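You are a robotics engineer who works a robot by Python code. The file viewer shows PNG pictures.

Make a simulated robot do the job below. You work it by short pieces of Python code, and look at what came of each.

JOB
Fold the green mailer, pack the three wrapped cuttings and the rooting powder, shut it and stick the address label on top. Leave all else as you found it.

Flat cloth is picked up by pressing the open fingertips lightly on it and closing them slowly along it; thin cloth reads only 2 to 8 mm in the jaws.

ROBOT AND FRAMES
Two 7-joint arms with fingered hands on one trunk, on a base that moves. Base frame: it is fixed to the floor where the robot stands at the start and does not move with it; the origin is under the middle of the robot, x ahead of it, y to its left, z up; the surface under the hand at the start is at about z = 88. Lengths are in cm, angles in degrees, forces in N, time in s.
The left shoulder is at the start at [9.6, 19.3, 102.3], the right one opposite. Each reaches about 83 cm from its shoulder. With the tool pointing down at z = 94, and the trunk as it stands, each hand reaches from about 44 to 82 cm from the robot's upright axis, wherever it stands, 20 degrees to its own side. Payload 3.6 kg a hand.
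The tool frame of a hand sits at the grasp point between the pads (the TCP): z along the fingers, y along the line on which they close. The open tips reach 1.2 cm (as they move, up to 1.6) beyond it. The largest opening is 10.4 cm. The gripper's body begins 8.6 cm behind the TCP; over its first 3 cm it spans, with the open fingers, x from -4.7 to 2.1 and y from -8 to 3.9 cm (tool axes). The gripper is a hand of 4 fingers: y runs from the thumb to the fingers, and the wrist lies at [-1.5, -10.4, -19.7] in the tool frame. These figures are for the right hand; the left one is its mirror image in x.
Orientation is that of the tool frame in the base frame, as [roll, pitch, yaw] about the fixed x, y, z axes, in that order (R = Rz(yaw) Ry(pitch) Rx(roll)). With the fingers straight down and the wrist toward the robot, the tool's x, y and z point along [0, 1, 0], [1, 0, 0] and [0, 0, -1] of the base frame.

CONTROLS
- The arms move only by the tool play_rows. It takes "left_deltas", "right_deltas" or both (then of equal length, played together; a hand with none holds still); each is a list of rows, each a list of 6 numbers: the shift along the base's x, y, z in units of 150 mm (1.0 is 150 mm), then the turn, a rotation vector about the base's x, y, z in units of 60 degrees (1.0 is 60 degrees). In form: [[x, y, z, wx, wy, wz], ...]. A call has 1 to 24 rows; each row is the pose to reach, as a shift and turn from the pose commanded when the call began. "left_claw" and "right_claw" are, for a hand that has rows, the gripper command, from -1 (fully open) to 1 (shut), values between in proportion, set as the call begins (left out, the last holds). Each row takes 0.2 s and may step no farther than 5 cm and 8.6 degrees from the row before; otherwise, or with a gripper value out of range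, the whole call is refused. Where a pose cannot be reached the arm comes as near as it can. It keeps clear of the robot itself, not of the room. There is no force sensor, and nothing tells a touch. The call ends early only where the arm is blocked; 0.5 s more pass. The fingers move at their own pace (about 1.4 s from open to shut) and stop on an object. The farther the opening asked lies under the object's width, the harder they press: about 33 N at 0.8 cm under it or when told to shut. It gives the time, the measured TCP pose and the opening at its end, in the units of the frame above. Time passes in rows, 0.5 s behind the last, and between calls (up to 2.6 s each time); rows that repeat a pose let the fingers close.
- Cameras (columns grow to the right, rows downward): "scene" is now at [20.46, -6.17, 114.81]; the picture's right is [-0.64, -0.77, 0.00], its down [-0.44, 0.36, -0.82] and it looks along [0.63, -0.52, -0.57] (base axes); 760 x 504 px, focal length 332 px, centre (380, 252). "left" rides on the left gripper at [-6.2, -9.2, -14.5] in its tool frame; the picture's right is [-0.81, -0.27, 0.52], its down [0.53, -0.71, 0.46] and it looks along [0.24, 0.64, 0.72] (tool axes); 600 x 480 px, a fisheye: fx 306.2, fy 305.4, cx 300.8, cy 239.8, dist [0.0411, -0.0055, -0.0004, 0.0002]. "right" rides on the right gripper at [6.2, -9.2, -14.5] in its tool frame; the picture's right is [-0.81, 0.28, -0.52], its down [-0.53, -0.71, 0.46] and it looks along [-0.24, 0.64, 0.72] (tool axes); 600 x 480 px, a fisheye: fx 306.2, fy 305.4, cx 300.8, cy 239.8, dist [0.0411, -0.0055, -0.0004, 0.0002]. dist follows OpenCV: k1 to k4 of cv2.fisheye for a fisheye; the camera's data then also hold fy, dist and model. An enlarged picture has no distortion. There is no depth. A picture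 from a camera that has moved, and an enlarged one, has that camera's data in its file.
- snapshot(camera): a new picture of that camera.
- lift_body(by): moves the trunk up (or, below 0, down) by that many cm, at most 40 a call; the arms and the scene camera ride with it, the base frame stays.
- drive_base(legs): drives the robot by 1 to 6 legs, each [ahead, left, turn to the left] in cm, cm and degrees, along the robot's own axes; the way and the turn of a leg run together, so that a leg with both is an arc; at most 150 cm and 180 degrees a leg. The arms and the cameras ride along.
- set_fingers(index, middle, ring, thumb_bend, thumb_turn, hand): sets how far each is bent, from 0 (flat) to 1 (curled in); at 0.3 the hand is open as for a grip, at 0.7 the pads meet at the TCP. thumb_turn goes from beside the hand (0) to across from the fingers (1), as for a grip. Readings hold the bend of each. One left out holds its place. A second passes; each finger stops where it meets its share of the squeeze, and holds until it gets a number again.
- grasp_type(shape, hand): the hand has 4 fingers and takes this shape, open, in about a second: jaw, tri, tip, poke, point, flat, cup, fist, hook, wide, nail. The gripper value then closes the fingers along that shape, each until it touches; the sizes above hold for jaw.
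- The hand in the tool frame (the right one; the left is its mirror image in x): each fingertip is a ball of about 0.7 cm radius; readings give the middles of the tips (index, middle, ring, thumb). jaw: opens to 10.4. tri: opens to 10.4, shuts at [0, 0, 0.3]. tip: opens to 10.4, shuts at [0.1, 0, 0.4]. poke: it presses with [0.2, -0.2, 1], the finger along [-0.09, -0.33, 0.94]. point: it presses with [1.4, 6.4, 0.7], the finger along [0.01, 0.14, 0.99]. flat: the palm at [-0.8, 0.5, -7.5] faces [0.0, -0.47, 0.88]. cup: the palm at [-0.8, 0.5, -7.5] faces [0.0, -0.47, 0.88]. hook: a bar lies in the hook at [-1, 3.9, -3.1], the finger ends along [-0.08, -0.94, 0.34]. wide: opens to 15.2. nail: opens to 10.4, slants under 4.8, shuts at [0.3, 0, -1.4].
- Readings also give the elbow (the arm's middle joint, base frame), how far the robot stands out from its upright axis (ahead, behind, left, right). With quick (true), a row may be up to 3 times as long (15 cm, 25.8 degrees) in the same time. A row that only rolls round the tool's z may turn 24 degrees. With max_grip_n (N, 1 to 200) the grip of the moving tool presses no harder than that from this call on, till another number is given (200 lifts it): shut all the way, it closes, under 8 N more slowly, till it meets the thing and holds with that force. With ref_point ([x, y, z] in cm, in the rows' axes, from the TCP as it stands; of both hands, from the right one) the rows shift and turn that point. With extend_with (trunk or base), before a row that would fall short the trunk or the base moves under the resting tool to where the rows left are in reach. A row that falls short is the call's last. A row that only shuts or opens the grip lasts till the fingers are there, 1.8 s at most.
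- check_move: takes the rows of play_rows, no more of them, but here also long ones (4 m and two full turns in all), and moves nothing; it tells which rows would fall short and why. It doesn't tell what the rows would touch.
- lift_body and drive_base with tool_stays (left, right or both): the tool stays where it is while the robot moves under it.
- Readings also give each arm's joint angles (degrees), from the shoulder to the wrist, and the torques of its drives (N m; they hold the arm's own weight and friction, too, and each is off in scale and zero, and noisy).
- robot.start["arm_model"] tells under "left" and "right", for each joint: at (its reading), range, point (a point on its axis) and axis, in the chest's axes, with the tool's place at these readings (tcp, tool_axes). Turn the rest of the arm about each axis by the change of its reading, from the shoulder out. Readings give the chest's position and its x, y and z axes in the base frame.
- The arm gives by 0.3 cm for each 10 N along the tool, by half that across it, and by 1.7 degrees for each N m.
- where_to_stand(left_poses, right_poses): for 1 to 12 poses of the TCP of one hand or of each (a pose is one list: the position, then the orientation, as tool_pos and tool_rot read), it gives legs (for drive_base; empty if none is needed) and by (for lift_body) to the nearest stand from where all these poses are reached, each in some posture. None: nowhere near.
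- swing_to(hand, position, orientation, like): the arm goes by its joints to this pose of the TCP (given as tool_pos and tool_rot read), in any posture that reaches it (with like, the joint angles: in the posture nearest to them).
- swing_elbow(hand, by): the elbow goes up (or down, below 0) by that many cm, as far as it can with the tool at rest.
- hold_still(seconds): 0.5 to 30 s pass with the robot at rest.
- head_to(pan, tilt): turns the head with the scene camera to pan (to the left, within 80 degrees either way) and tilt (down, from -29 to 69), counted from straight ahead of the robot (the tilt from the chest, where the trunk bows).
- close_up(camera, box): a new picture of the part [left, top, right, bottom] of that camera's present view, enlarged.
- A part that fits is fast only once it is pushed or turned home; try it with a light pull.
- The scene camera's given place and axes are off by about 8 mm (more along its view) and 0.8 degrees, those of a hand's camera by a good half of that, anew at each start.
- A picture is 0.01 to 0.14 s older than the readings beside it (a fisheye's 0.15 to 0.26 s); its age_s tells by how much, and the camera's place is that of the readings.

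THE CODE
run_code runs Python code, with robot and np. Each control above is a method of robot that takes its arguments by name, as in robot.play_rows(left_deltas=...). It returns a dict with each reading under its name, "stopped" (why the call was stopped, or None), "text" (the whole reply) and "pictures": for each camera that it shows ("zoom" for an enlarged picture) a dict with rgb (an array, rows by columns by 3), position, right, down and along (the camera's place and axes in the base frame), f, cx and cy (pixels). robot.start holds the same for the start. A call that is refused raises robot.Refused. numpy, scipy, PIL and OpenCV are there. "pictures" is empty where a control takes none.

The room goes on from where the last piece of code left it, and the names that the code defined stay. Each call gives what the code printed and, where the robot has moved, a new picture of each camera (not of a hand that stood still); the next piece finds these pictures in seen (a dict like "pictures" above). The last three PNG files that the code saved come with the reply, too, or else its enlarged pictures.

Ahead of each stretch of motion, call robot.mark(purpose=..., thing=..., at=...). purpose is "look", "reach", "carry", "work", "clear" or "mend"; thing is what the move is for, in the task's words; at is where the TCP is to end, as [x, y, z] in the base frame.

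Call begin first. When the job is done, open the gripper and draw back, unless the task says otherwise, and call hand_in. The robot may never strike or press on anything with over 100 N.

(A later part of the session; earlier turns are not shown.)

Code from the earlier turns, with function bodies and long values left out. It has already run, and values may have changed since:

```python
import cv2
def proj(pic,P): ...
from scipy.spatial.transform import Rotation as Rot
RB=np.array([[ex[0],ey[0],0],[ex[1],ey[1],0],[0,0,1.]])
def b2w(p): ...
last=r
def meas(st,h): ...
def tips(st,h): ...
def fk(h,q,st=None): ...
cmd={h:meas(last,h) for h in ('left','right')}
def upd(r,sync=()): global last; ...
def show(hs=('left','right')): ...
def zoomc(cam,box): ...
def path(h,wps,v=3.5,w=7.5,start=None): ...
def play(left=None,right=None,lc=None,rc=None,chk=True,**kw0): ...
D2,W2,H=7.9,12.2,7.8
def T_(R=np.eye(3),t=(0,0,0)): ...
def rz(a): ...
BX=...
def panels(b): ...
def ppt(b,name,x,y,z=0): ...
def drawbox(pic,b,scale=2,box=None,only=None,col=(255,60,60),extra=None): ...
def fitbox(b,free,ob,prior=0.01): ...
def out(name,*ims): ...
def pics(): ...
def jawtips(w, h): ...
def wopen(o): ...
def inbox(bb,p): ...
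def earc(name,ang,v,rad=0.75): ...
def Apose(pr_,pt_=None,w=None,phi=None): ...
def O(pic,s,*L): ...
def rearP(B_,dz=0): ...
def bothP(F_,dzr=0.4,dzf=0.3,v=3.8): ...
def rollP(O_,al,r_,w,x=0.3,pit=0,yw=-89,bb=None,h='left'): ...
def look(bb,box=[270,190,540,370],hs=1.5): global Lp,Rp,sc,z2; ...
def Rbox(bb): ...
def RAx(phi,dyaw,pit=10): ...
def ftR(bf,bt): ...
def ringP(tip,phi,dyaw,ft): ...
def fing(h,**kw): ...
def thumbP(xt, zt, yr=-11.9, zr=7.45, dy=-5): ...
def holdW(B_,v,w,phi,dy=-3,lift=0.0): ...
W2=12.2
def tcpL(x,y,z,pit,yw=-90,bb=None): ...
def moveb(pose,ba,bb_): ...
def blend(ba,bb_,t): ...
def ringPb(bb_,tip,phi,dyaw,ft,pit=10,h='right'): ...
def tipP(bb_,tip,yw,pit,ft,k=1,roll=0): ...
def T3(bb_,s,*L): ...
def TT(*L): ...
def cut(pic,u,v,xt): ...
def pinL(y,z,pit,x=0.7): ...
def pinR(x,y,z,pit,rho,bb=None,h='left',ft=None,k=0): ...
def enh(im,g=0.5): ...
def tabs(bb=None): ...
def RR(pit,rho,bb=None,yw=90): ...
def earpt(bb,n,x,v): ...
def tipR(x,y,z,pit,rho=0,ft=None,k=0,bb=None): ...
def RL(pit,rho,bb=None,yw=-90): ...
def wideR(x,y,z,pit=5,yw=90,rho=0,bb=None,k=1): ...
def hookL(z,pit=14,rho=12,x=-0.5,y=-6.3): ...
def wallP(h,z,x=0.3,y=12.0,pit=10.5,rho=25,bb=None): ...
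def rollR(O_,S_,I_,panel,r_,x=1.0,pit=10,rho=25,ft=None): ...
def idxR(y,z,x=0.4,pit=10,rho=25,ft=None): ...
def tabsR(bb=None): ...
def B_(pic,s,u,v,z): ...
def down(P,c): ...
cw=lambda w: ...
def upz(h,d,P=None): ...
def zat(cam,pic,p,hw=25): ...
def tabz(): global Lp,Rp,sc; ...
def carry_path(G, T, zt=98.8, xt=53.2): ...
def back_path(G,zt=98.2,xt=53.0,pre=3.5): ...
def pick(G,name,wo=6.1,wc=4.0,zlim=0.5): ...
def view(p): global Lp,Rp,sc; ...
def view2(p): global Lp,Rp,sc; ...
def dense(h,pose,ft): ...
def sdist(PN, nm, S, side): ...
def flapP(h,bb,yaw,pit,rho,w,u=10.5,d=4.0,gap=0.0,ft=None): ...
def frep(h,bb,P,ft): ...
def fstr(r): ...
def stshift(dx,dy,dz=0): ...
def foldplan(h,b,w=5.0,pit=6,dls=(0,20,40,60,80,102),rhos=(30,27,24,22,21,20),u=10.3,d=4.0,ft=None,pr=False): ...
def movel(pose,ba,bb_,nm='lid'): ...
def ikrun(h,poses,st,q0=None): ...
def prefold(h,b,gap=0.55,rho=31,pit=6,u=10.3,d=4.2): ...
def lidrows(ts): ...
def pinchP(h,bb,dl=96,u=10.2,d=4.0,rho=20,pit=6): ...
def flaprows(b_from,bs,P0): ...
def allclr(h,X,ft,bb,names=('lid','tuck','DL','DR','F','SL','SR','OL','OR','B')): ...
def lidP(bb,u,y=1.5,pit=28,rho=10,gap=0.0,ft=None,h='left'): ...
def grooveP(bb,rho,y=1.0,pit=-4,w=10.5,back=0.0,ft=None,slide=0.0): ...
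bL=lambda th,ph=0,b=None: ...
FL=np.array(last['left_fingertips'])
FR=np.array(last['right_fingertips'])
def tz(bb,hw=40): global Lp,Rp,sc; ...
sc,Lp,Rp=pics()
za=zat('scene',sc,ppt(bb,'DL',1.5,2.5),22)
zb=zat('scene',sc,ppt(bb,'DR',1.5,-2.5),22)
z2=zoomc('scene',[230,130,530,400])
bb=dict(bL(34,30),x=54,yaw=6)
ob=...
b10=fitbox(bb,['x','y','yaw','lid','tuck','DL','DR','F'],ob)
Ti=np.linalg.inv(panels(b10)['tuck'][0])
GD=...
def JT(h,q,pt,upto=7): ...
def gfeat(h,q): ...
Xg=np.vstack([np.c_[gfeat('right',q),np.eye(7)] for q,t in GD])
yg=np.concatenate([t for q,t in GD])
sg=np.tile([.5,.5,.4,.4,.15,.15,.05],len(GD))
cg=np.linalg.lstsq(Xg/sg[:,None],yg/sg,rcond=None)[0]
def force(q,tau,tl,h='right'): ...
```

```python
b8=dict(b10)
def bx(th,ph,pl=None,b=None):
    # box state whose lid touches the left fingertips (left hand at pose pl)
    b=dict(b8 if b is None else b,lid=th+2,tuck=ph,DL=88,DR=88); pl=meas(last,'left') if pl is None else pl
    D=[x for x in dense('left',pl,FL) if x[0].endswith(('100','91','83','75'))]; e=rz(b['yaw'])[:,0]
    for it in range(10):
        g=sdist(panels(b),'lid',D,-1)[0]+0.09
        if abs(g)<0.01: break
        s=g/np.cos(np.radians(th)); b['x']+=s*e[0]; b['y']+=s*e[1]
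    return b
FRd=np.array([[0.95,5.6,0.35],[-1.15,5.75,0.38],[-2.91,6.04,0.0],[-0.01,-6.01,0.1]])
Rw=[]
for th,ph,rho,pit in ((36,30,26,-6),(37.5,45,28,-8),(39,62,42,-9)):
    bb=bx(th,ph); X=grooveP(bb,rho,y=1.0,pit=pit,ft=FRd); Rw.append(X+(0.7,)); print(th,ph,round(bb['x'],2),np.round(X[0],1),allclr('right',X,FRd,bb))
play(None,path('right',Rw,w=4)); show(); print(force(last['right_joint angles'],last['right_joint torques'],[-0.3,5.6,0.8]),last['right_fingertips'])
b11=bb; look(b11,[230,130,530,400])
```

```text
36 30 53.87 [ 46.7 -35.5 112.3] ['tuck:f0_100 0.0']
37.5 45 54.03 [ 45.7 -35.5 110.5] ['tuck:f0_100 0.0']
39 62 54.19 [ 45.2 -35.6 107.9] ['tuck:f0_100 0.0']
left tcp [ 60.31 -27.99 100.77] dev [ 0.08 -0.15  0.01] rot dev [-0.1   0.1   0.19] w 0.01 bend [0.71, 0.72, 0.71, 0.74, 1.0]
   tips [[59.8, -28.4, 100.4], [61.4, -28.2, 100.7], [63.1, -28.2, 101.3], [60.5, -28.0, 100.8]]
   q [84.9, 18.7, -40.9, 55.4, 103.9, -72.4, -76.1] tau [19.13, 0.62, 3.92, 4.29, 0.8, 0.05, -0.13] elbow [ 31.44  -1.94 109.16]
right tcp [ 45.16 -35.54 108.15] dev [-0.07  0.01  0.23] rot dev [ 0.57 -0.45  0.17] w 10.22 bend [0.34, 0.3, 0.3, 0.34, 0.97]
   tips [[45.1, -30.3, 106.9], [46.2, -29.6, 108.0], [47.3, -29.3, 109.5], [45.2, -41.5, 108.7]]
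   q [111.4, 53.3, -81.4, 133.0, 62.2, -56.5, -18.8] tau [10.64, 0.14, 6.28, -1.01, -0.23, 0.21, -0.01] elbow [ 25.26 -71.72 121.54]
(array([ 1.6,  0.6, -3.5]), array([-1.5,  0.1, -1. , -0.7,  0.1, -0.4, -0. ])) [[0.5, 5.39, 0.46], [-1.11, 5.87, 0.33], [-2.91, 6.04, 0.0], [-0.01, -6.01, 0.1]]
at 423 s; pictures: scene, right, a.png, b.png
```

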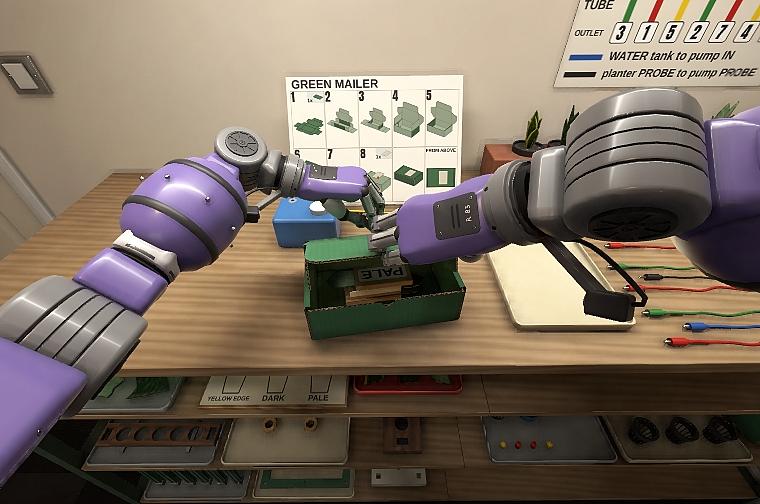

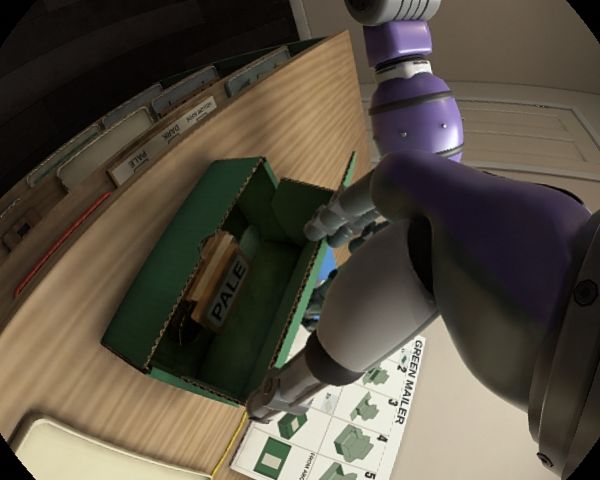

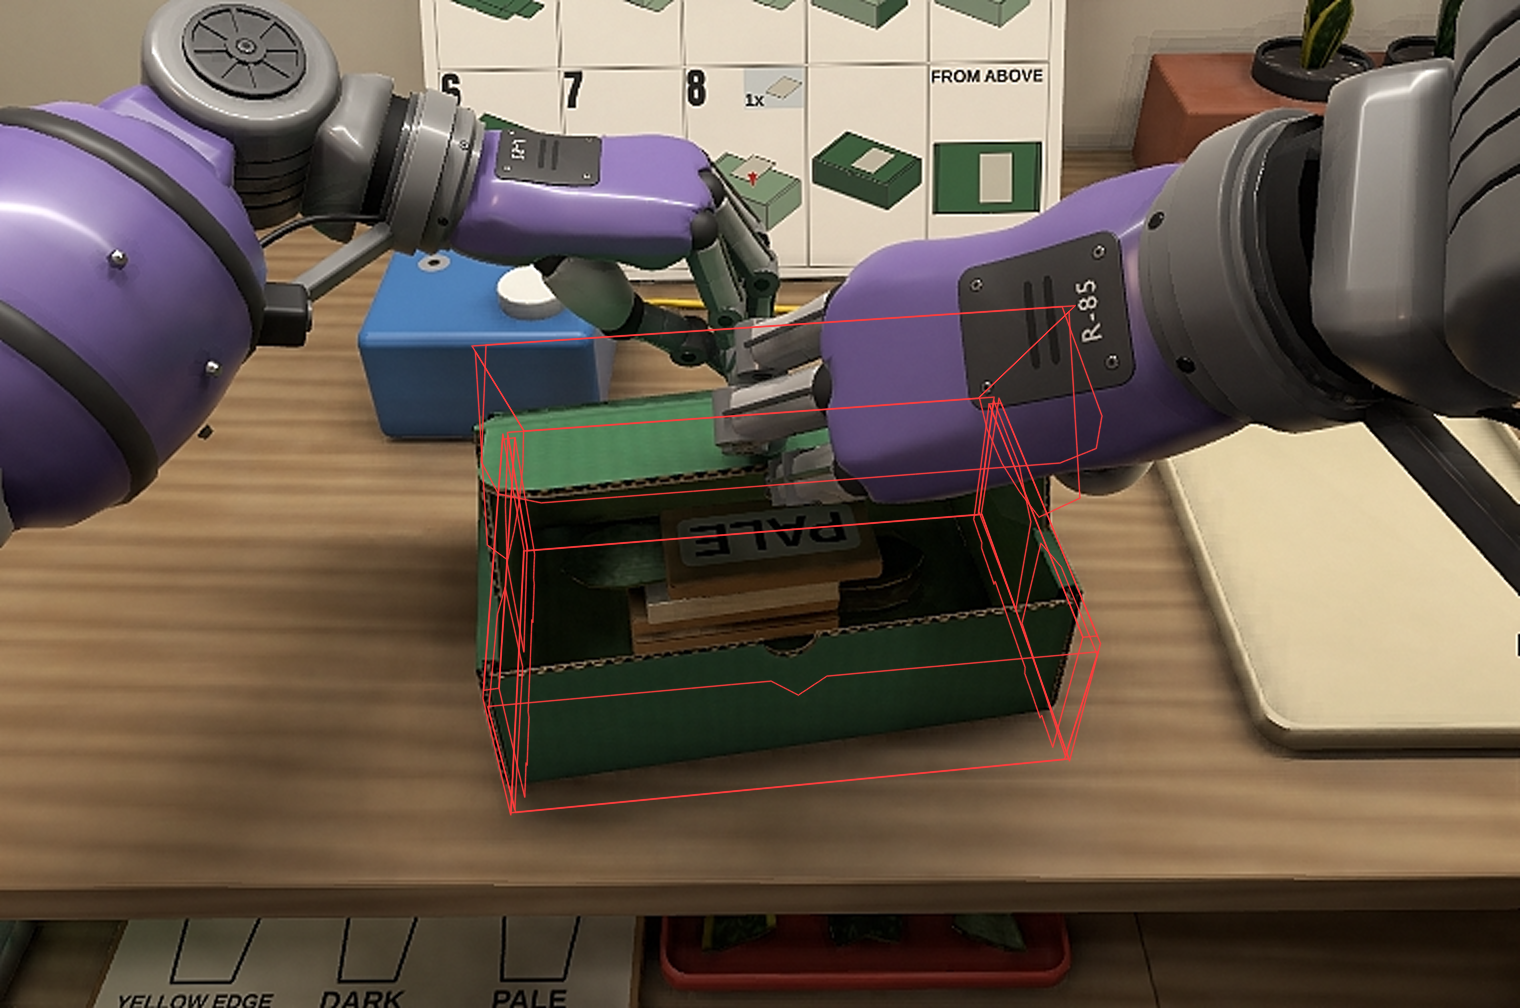

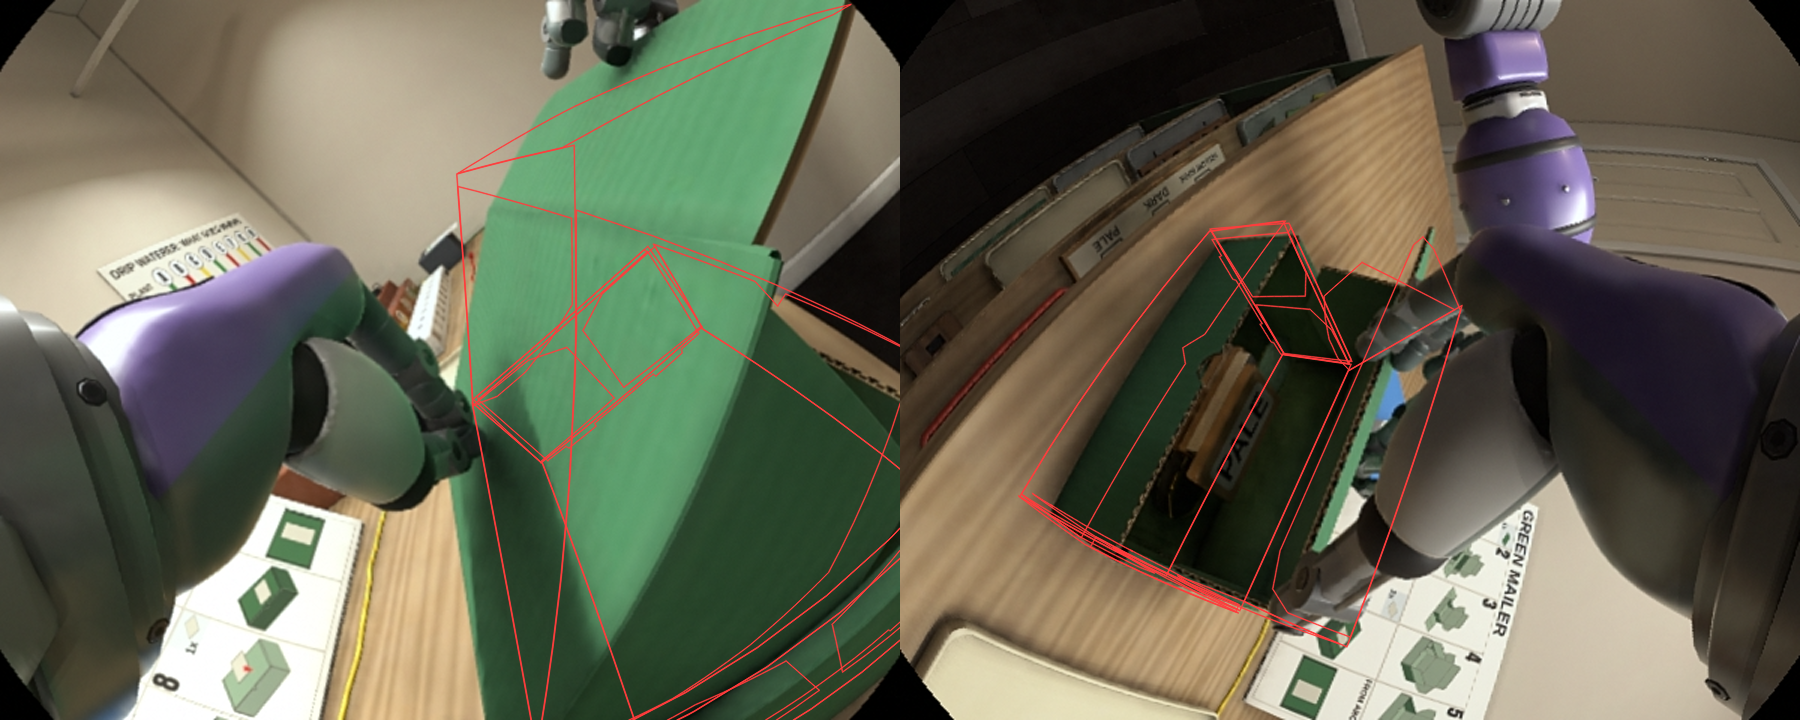

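```python
import inspect
print(b8); print(b11); print(W2,D2,H,T_,BX)
print(FR,FRd,FL)
show()
```

```text
{'x': 53.81717274244495, 'y': -30.018839573425407, 'z': 88.22, 'yaw': 5.898445156092517, 'tilt': 0, 'roll': 0, 'F': 86.66732484263908, 'B': 88, 'lid': 37.47256286263734, 'tuck': 22.449995402573414, 'FL': 91, 'FR': 90, 'BL': 91, 'BR': 90, 'DL': 87.60388807282969, 'DR': 86.83874444633315, 'OL': 90, 'OR': 90, 'SL': 86, 'SR': 90, 'IL': 94, 'IR': 90}
{'x': np.float64(54.19098080095629), 'y': np.float64(-29.980220520710837), 'z': 88.22, 'yaw': 5.898445156092517, 'tilt': 0, 'roll': 0, 'F': 86.66732484263908, 'B': 88, 'lid': 41, 'tuck': 62, 'FL': 91, 'FR': 90, 'BL': 91, 'BR': 90, 'DL': 88, 'DR': 88, 'OL': 90, 'OR': 90, 'SL': 86, 'SR': 90, 'IL': 94, 'IR': 90}
12.2 7.9 7.8 <function T_ at 0x7f2f2c7f82c0> {'x': 45.1, 'y': 18.75, 'z': 88.2, 'yaw': 0, 'tilt': 0, 'roll': 0, 'F': 0, 'B': 0, 'lid': 0, 'tuck': 0, 'FL': 0, 'FR': 0, 'BL': 0, 'BR': 0, 'DL': 0, 'DR': 0, 'OL': 0, 'OR': 0, 'SL': 0, 'SR': 0, 'IL': 0, 'IR': 0}
[[ 0.57  5.97  0.14]
 [-1.11  5.93  0.37]
 [-2.91  6.04  0.  ]
 [-0.01 -6.01  0.1 ]] [[ 0.95  5.6   0.35]
 [-1.15  5.75  0.38]
 [-2.91  6.04  0.  ]
 [-0.01 -6.01  0.1 ]] [[-0.61  0.21  0.45]
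 [ 1.02  0.13  0.31]
 [ 2.81  0.37  0.05]
 [ 0.15 -0.05 -0.01]]
left tcp [ 60.31 -27.99 100.77] dev [ 0.08 -0.15  0.01] rot dev [-0.1   0.1   0.19] w 0.01 bend [0.71, 0.72, 0.71, 0.74, 1.0]
   tips [[59.8, -28.4, 100.4], [61.4, -28.2, 100.7], [63.1, -28.2, 101.3], [60.5, -28.0, 100.8]]
   q [84.9, 18.7, -40.9, 55.4, 103.9, -72.4, -76.1] tau [19.13, 0.62, 3.92, 4.29, 0.8, 0.05, -0.13] elbow [ 31.44  -1.94 109.16]
right tcp [ 45.16 -35.54 108.15] dev [-0.07  0.01  0.23] rot dev [ 0.57 -0.45  0.17] w 10.22 bend [0.34, 0.3, 0.3, 0.34, 0.97]
   tips [[45.1, -30.3, 106.9], [46.2, -29.6, 108.0], [47.3, -29.3, 109.5], [45.2, -41.5, 108.7]]
   q [111.4, 53.3, -81.4, 133.0, 62.2, -56.5, -18.8] tau [10.64, 0.14, 6.28, -1.01, -0.23, 0.21, -0.01] elbow [ 25.26 -71.72 121.54]
at 423 s; pictures: none, as the robot has not moved
```

```python
sc,Lp,Rp=pics()
z2=zoomc('scene',[230,130,530,400])
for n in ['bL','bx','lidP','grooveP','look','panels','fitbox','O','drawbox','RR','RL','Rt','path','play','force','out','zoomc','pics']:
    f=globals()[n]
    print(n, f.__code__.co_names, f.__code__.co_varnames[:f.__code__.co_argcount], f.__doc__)
print({k:(v if not hasattr(v,'shape') else v.shape) for k,v in z2.items()})
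P=panels(b8); print(type(P)); 
for k,v in P.items(): print(k, v if not isinstance(v,(tuple,list)) else [np.round(np.array(x),2).tolist() for x in v])
```

```text
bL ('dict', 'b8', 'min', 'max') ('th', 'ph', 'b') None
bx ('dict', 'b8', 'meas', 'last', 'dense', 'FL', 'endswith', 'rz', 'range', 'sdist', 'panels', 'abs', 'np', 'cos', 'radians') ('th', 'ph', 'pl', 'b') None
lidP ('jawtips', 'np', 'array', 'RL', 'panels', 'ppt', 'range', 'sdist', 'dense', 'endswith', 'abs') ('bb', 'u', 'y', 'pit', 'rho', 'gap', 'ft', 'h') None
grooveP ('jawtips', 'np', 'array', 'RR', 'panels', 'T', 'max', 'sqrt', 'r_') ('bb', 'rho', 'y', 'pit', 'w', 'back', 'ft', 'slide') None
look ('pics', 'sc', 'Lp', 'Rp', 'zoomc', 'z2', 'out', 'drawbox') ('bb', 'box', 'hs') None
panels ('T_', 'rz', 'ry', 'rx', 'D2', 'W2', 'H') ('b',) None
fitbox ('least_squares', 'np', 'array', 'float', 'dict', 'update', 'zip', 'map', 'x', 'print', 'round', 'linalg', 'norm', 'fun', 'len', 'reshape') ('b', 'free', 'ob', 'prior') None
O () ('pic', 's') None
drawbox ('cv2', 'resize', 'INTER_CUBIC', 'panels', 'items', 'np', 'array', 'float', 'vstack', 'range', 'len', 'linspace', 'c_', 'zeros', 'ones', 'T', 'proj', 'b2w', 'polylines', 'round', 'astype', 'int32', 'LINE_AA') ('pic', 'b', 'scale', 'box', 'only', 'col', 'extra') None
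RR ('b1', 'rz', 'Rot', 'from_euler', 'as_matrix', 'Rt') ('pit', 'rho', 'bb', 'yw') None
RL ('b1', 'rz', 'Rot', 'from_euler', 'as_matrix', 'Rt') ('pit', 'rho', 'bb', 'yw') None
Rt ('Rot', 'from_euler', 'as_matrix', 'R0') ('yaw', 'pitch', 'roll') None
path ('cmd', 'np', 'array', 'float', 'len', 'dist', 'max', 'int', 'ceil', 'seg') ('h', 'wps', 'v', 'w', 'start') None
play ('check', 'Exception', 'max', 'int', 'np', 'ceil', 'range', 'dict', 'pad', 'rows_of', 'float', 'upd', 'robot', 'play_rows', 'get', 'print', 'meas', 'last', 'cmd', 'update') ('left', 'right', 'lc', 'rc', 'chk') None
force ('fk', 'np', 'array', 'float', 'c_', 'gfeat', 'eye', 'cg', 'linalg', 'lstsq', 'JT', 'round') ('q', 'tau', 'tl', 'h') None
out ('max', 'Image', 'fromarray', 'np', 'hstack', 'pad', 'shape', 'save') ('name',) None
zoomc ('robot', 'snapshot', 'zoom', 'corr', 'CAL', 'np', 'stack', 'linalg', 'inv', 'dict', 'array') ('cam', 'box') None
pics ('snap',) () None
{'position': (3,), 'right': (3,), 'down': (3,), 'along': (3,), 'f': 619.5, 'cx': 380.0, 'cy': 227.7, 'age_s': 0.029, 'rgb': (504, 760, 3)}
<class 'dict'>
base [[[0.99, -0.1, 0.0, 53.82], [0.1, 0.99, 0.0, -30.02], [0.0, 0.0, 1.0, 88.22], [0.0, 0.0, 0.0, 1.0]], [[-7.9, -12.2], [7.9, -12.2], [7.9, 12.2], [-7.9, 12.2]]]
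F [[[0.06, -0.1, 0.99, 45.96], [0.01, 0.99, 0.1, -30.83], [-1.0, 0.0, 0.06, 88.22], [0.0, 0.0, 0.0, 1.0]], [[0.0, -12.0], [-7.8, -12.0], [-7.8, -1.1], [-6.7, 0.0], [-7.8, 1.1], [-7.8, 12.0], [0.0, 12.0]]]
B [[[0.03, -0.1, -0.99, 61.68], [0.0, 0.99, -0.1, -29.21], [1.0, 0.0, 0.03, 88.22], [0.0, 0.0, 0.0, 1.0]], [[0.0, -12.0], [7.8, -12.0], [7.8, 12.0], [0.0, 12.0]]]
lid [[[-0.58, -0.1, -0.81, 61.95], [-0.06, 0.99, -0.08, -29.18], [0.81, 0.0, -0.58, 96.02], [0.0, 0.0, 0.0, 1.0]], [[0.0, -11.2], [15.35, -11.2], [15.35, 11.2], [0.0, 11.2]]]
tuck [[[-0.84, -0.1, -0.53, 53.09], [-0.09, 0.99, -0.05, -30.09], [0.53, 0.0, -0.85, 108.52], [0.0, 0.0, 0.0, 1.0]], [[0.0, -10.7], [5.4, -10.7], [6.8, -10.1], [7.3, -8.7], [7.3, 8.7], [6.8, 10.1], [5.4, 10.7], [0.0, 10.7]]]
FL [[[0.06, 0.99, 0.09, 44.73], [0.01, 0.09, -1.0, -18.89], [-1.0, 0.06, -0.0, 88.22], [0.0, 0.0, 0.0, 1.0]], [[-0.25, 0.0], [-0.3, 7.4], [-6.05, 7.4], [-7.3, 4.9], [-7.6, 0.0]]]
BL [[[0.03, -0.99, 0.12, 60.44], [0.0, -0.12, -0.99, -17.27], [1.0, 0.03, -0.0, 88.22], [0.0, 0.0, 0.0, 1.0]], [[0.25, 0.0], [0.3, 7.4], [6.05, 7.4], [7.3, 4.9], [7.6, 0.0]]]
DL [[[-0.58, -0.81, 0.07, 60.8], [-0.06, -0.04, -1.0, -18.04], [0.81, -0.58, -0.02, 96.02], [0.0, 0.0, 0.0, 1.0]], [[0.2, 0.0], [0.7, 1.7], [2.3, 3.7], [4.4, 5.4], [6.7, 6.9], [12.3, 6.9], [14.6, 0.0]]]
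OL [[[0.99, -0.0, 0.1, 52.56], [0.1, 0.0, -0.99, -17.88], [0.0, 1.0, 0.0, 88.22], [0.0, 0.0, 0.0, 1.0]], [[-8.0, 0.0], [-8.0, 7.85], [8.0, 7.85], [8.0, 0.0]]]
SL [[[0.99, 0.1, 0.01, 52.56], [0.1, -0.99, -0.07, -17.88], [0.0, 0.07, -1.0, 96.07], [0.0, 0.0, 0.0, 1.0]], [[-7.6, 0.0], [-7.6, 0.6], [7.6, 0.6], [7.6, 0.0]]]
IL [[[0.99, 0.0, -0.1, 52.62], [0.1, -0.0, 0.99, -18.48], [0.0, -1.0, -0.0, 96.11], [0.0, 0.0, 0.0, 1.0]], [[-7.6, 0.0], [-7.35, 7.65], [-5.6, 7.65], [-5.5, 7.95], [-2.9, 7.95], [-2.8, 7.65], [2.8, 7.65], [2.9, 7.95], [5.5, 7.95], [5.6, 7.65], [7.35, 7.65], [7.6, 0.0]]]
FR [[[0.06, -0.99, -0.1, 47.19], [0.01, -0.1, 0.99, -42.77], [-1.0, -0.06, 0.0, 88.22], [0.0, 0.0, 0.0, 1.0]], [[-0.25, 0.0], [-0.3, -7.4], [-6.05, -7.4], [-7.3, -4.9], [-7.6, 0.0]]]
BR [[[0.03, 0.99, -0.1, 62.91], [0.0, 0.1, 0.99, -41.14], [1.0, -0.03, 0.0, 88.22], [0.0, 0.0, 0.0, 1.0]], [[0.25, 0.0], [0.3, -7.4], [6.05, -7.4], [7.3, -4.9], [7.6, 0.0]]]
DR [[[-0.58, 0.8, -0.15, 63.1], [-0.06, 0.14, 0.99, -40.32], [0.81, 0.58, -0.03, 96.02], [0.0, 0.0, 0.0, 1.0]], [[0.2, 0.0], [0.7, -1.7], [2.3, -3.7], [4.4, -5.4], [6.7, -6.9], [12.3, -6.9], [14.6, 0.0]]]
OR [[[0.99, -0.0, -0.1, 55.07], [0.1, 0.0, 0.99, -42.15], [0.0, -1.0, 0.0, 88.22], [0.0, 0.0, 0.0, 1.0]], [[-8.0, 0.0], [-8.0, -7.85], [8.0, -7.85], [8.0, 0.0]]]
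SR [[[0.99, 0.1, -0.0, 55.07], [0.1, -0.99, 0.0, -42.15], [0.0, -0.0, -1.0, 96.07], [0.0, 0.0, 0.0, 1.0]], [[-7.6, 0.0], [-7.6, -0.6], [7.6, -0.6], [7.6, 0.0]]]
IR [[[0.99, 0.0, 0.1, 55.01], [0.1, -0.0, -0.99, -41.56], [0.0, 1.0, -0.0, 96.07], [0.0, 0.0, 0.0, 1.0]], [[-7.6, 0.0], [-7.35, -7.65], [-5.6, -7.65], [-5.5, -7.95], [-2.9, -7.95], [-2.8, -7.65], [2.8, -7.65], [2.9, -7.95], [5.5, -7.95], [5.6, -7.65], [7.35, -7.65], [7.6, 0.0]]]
at 423 s; pictures: 1387_zoom.png
```

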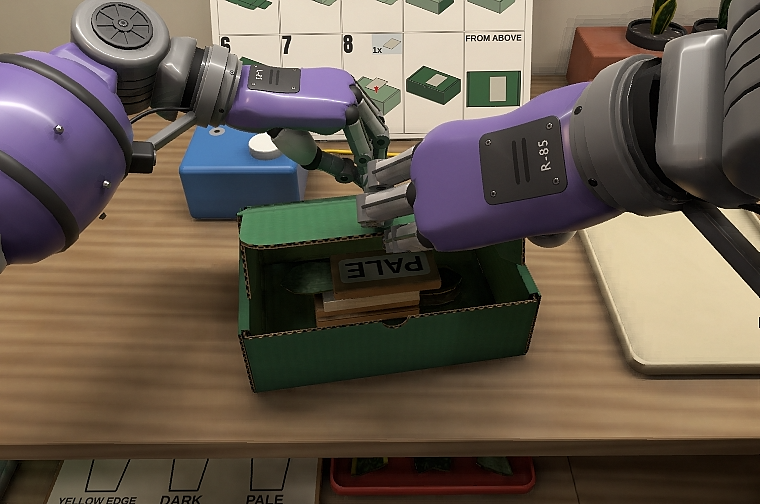

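```python
b12=dict(b8); b12.update(x=56.7,yaw=7.5,lid=55,tuck=33,DL=88,DR=88)
b12=fitbox(b12,['x','y','yaw','lid','tuck'],O(z2,2,('F',-7.8,12,490,677),('F',-7.8,-12,1072,600),('F',-6.7,0,790,652),('base',-7.9,12.2,518,783),('base',-7.9,-12.2,1052,710),('lid',15.35,11.2,478,428)))
print(b12)
out('a.png',drawbox(z2,b12,2))
out('b.png',drawbox(Lp,b12,1.5),drawbox(Rp,b12,1.5))
```

```text
{'x': 56.22, 'y': -29.38, 'yaw': 8.94, 'lid': 55.81, 'tuck': 33.0} res [0.4 1.4 0.6 1.5 0.6 0.3]
{'x': 56.21692065388535, 'y': -29.37836629909734, 'z': 88.22, 'yaw': 8.943812261042117, 'tilt': 0, 'roll': 0, 'F': 86.66732484263908, 'B': 88, 'lid': 55.81365834181387, 'tuck': 33.0, 'FL': 91, 'FR': 90, 'BL': 91, 'BR': 90, 'DL': 88, 'DR': 88, 'OL': 90, 'OR': 90, 'SL': 86, 'SR': 90, 'IL': 94, 'IR': 90}
at 423 s; pictures: a.png, b.png
```

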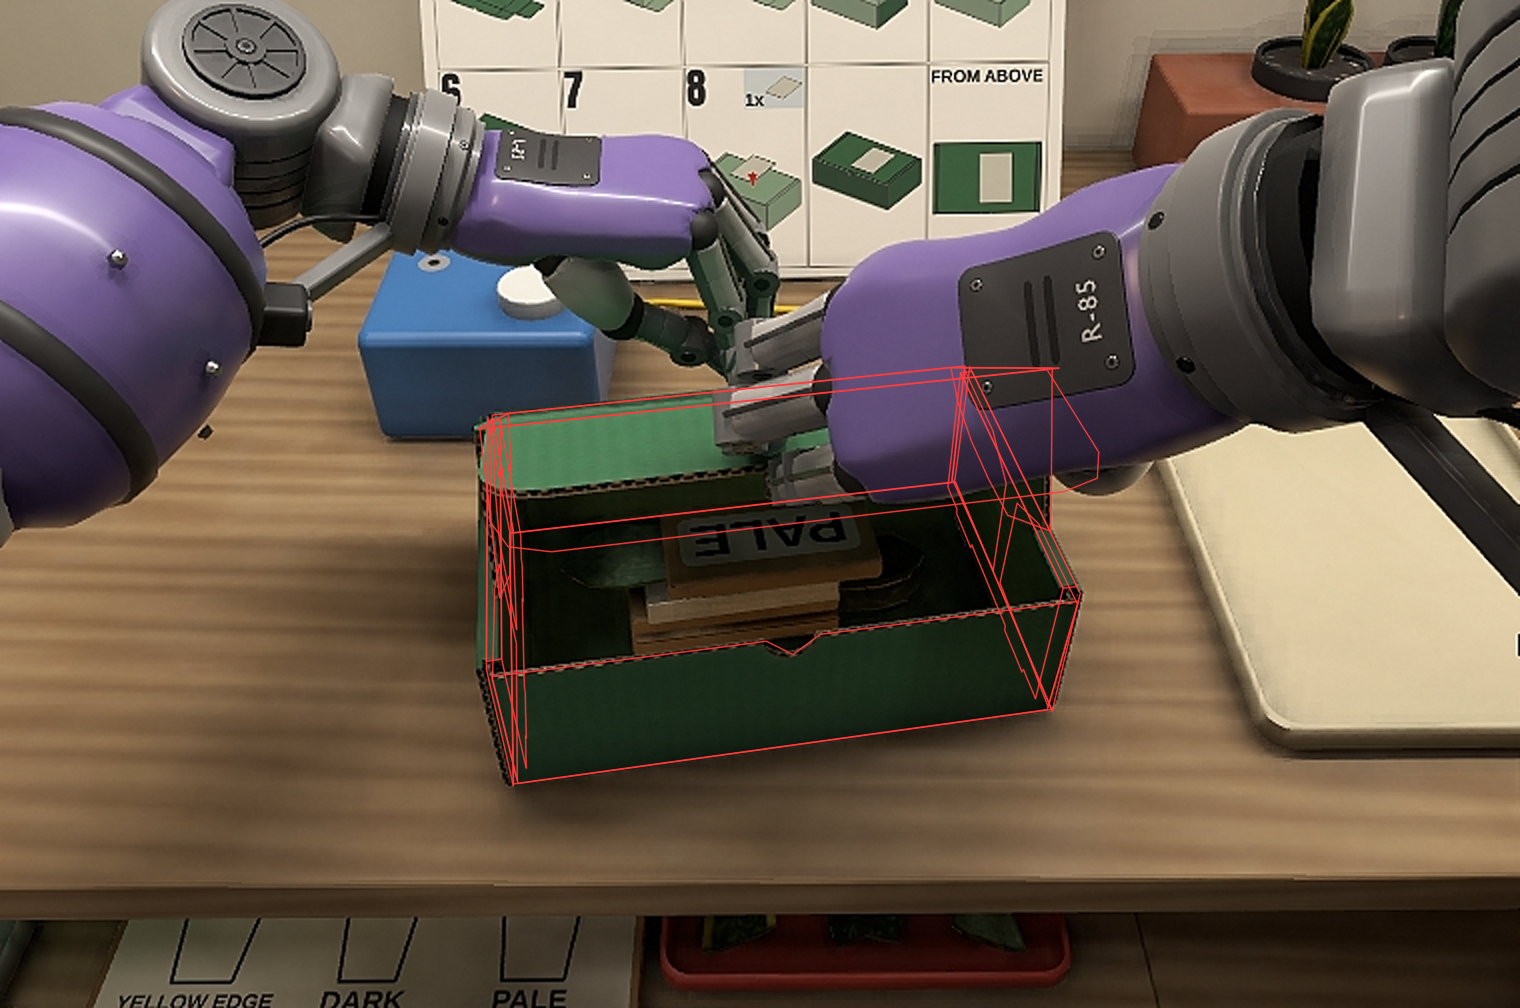

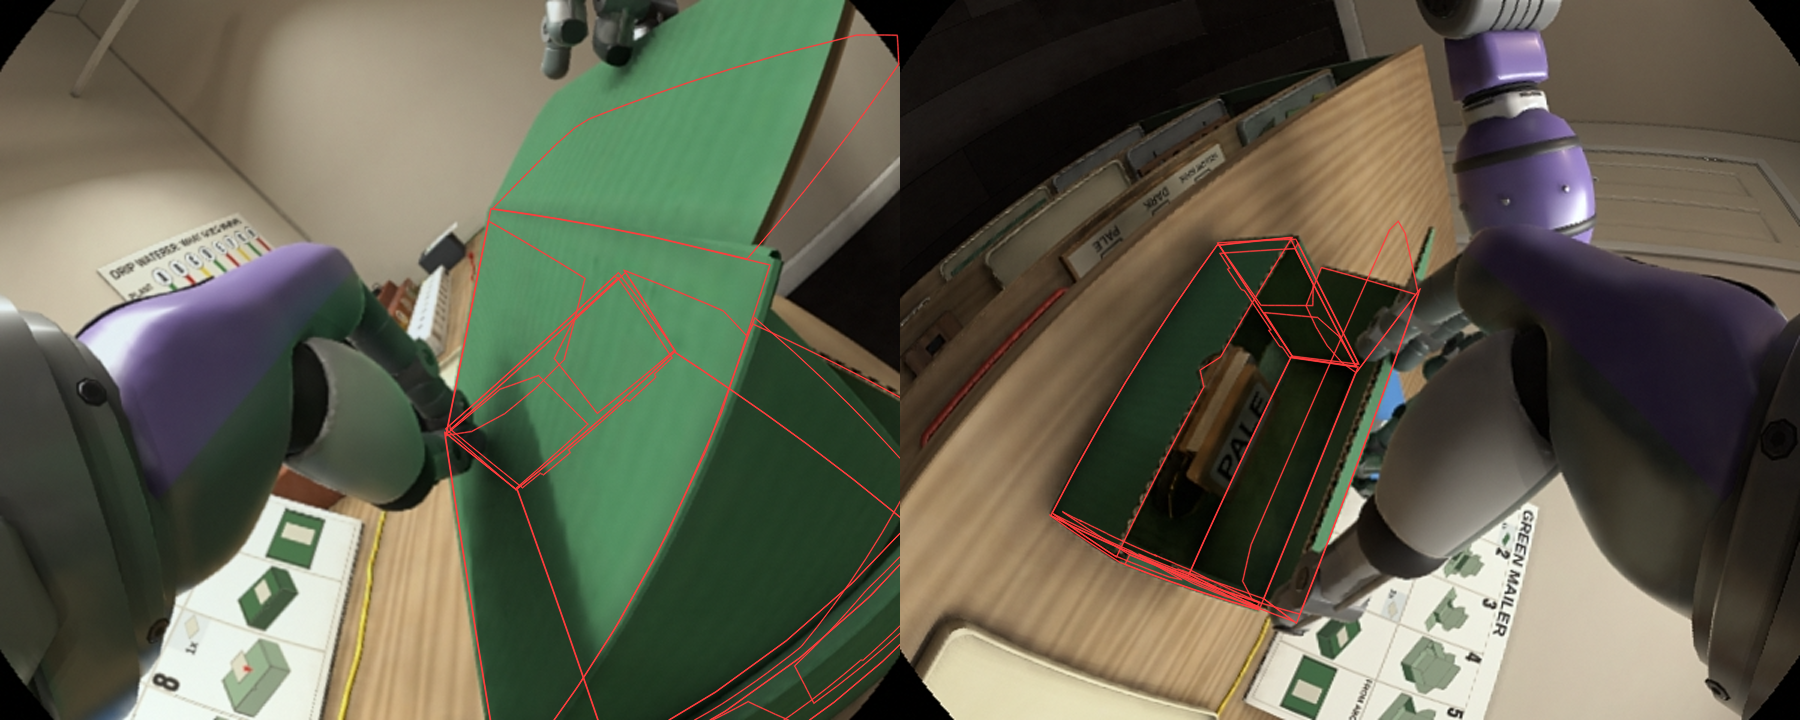

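```python
for ph in [5,10,15,20]:
    b=dict(b12,tuck=ph)
    print(ph,[np.round(proj(z2,b2w(np.array([ppt(b,'tuck',7.3,8.7)])))*2).tolist(), np.round(proj(Rp,b2w(np.array([ppt(b,'tuck',7.3,8.7)])))*1.5).tolist()], np.round(ppt(b,'tuck',7.3,0),2))
b13=dict(b12,tuck=12)
out('a.png',drawbox(z2,b13,2,only=['lid','tuck']))
out('b.png',drawbox(Lp,b13,1.5,only=['lid','tuck']),drawbox(Rp,b13,1.5,only=['lid','tuck']))
print([np.round(inbox(b13,p),2) for p in tips(last,'right')])
print([np.round(inbox(b13,p),2) for p in tips(last,'left')])
```

```text
5 [[[537.0, 451.0]], [[552.0, 244.0]]] [ 45.88 -31.   108.86]
10 [[[540.0, 471.0]], [[541.0, 240.0]]] [ 45.58 -31.05 108.3 ]
15 [[[542.0, 490.0]], [[530.0, 236.0]]] [ 45.33 -31.09 107.72]
20 [[[544.0, 509.0]], [[518.0, 233.0]]] [ 45.13 -31.12 107.11]
[array([-11.11,   0.86,  18.68]), array([-9.94,  1.29, 19.81]), array([-8.81,  1.44, 21.25]), array([-12.74, -10.29,  20.5 ])]
[array([ 3.66,  0.41, 12.17]), array([ 5.27,  0.37, 12.53]), array([ 6.97,  0.09, 13.07]), array([ 4.42,  0.74, 12.54])]
at 423 s; pictures: a.png, b.png
```

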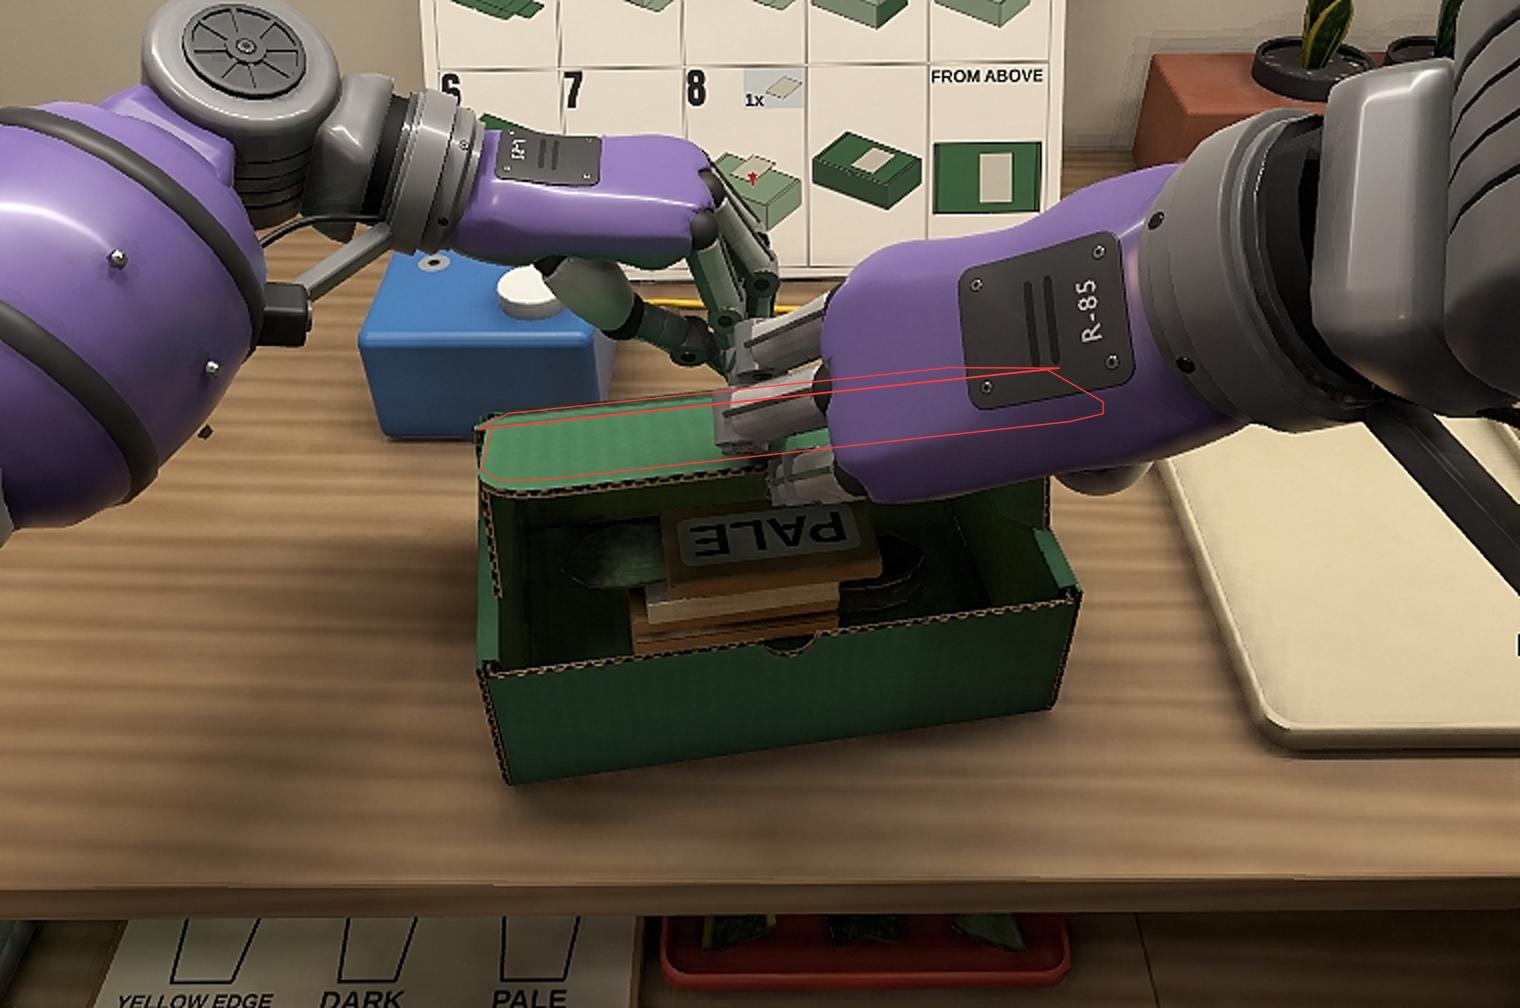

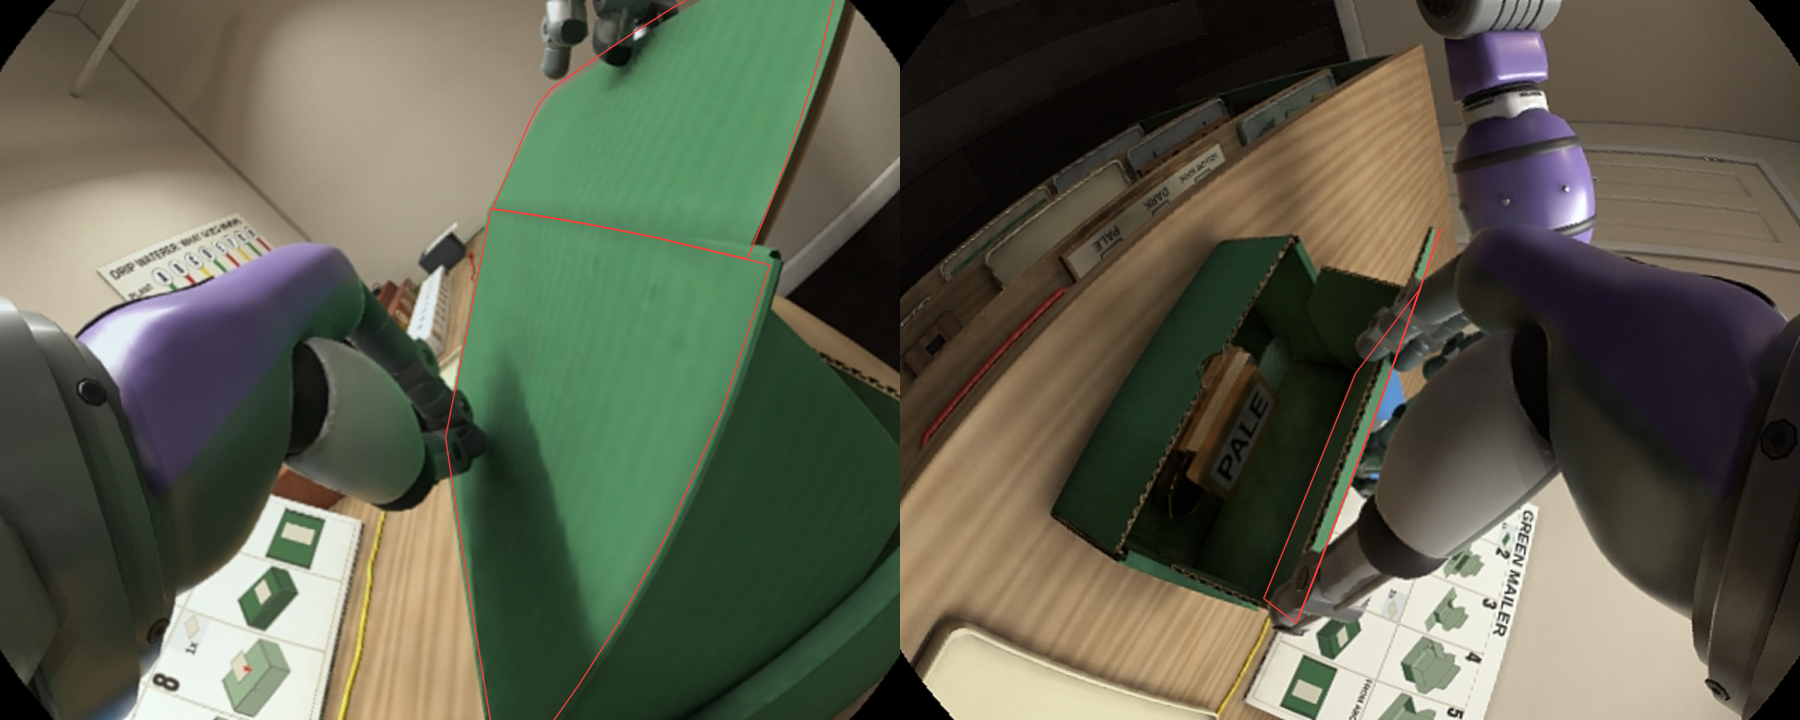

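```python
b13=dict(b12,tuck=15)
print({k:v for k,v in last.items() if k not in('pictures','text')})
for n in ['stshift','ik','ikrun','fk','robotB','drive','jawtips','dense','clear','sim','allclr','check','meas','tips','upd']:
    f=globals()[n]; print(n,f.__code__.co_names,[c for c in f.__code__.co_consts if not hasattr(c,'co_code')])
print(jawtips(10.5,'left'),jawtips(10.5,'right'),cw(10.5))
print(RR(-9,42,b13).round(3)); print(RL(28,8,b13).round(3))
```

```text
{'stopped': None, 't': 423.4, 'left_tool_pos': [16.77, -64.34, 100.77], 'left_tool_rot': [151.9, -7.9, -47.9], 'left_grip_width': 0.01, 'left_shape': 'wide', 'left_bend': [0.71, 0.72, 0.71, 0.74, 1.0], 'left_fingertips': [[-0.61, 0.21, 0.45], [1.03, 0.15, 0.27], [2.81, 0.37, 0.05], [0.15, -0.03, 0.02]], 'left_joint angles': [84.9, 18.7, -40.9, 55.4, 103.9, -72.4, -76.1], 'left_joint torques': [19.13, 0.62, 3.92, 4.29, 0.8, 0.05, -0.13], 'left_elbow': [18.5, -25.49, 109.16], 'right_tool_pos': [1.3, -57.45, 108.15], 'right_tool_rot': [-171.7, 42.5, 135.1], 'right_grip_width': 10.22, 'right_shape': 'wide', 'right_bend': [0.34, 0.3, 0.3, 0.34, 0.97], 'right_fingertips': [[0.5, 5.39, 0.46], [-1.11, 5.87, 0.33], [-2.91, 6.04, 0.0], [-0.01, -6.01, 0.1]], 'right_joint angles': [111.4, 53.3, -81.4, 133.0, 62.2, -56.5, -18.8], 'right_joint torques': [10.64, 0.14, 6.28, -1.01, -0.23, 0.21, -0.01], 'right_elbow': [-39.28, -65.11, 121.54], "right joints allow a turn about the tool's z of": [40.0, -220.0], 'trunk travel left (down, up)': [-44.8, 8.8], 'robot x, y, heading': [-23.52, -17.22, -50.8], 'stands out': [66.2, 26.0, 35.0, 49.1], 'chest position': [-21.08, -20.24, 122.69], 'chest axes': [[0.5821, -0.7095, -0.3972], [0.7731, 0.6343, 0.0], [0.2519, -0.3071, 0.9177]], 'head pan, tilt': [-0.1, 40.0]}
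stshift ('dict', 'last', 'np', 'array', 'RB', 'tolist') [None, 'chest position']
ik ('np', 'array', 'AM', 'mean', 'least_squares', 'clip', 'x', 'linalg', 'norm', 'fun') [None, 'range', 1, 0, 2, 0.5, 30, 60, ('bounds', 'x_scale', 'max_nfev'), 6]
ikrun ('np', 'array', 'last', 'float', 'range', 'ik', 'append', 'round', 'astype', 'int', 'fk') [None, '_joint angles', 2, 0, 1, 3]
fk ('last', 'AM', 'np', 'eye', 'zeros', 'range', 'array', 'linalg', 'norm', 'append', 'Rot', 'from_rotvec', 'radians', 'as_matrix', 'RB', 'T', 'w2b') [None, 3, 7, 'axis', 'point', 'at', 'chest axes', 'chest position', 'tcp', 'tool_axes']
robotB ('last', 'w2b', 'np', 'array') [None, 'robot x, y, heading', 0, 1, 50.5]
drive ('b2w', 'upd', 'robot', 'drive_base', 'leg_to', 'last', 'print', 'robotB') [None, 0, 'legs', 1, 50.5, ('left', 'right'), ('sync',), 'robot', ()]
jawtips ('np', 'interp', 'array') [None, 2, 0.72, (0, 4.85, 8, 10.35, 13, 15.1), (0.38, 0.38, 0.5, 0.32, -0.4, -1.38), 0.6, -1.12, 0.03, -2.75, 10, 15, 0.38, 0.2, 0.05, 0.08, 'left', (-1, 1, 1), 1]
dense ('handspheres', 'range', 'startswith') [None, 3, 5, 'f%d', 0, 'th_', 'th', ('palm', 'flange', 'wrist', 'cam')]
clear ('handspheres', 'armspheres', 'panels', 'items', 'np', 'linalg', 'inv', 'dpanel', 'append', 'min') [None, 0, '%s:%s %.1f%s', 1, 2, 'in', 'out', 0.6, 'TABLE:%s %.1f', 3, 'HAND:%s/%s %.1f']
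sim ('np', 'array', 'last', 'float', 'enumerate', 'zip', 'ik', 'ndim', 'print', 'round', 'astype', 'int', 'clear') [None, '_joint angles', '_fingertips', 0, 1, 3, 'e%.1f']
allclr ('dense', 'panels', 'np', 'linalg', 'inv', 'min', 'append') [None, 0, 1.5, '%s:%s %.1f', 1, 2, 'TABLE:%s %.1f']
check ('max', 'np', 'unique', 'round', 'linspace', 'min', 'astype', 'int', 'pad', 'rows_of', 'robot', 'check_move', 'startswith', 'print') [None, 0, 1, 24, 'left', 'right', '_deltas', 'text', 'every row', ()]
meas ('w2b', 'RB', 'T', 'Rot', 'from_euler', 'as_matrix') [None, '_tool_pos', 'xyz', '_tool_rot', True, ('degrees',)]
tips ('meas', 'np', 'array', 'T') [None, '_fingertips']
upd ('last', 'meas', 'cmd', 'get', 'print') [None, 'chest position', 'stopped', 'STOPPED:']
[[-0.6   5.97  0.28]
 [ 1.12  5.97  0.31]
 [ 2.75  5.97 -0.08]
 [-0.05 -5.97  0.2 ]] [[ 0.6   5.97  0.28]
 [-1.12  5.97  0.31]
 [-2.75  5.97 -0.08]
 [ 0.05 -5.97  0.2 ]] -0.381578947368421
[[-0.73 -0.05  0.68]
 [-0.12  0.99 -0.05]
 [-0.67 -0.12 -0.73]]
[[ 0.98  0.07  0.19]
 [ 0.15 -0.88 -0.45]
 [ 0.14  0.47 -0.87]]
at 423 s; pictures: none, as the robot has not moved
```

```python
def stmove(dx,dy,dyaw):
    st=dict(last); c=np.array(last['chest position']); o=np.array(last['robot x, y, heading'][:2]+[0.])
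    Rz=Rot.from_euler('z',dyaw,degrees=True).as_matrix()
    st['chest position']=(Rz@(c-o)+o+RB@np.array([dx,dy,0])).tolist()
    st['chest axes']=(np.array(last['chest axes'])@Rz.T).tolist()
    return st
def backP(bb,pit,rho,yw,y=0.,z=5.8,gap=0.):
    R=RL(pit,rho,bb,yw); x=12.
    for i in range(60):
        p=ppt(bb,'base',x,y,z); S=dense('left',(p,R),FL)
        s=allclr('left',(p,R),FL,bb,names=('B','lid'))
        d=min([float(t.split()[-1]) for t in s] or [1.5]) if isinstance(s,list) else None
        if d is None: print(s); break
        if d<=gap+0.03: break
        x-=max(0.05,min(1,(d-gap)*0.8))
    return (p,R),x,s
print(allclr('left',cmd['left'],FL,b13))
for pit,rho,yw in [(28,8,-90),(15,8,-90),(15,8,-70),(15,0,-65),(5,5,-60),(5,0,-50)]:
    X,x,s=backP(dict(b13,lid=40),pit,rho,yw)
    print(pit,rho,yw,round(x,2),s,np.round(X[0],1))
    for dy in (0,-10,-15):
        print('   ',dy,ikrun('left',[X],stmove(0,0,dy)))
```

```text
['lid:f0_100 -0.1']
28 8 -90 10.28 ['B:f0_66 0.0', 'lid:f0_66 0.0'] [ 66.4 -27.8  94. ]
    0 [(array([  95,    4,  -40,   11,  106,  -70, -101]), np.float64(0.6), array([ 34, -10, 114]))]
    -10 [(array([ 80,  23, -32,  43, 101, -68, -86]), np.float64(0.0), array([ 35,  -5, 108]))]
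    -15 [(array([ 74,  31, -29,  52, 102, -67, -82]), np.float64(0.0), array([ 35,  -4, 107]))]
15 8 -90 10.32 ['B:f0_66 0.0', 'lid:f0_58 0.1'] [ 66.4 -27.8  94. ]
    0 [(array([ 98,   2, -46,  13,  97, -68, -91]), np.float64(0.1), array([ 35, -11, 116]))]
    -10 [(array([ 85,  25, -44,  48,  94, -66, -72]), np.float64(0.0), array([ 36,  -5, 110]))]
    -15 [(array([ 80,  33, -41,  57,  94, -65, -69]), np.float64(0.0), array([ 36,  -3, 109]))]
15 8 -70 12.0 ['B:th_50 1.0', 'lid:cam -0.9'] [ 68.1 -27.5  94. ]
    0 [(array([ 86,  14, -49,  48,  84, -50, -54]), np.float64(0.0), array([ 32,  -5, 110]))]
    -10 [(array([ 78,  29, -42,  64,  79, -51, -45]), np.float64(0.0), array([ 33,  -2, 107]))]
    -15 [(array([ 73,  36, -38,  70,  78, -50, -42]), np.float64(0.0), array([ 34,  -1, 107]))]
15 0 -65 12.0 ['B:th_50 1.2', 'lid:cam -2.3'] [ 68.1 -27.5  94. ]
    0 [(array([ 89,  12, -51,  42,  85, -52, -46]), np.float64(0.0), array([ 33,  -6, 111]))]
    -10 [(array([ 80,  28, -44,  60,  79, -53, -36]), np.float64(0.0), array([ 34,  -3, 108]))]
    -15 [(array([ 76,  36, -40,  67,  78, -53, -33]), np.float64(0.0), array([ 35,  -2, 108]))]
5 5 -60 12.0 ['B:th_58 1.2', 'lid:cam -2.3'] [ 68.1 -27.5  94. ]
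    0 [(array([ 91,  12, -55,  48,  70, -53, -30]), np.float64(0.0), array([ 33,  -6, 111]))]
    -10 [(array([ 82,  26, -45,  64,  63, -58, -22]), np.float64(0.0), array([ 35,  -4, 109]))]
    -15 [(array([ 77,  33, -40,  71,  62, -59, -20]), np.float64(0.0), array([ 35,  -3, 108]))]
5 0 -50 12.0 ['B:th_58 1.2', 'lid:cam -1.5'] [ 68.1 -27.5  94. ]
    0 [(array([ 91,  11, -56,  48,  64, -55, -15]), np.float64(0.0), array([ 34,  -7, 112]))]
    -10 [(array([ 82,  25, -44,  65,  56, -61,  -9]), np.float64(0.0), array([ 35,  -5, 108]))]
    -15 [(array([ 77,  32, -39,  71,  55, -62,  -6]), np.float64(0.0), array([ 35,  -4, 108]))]
at 423 s; pictures: none, as the robot has not moved
```

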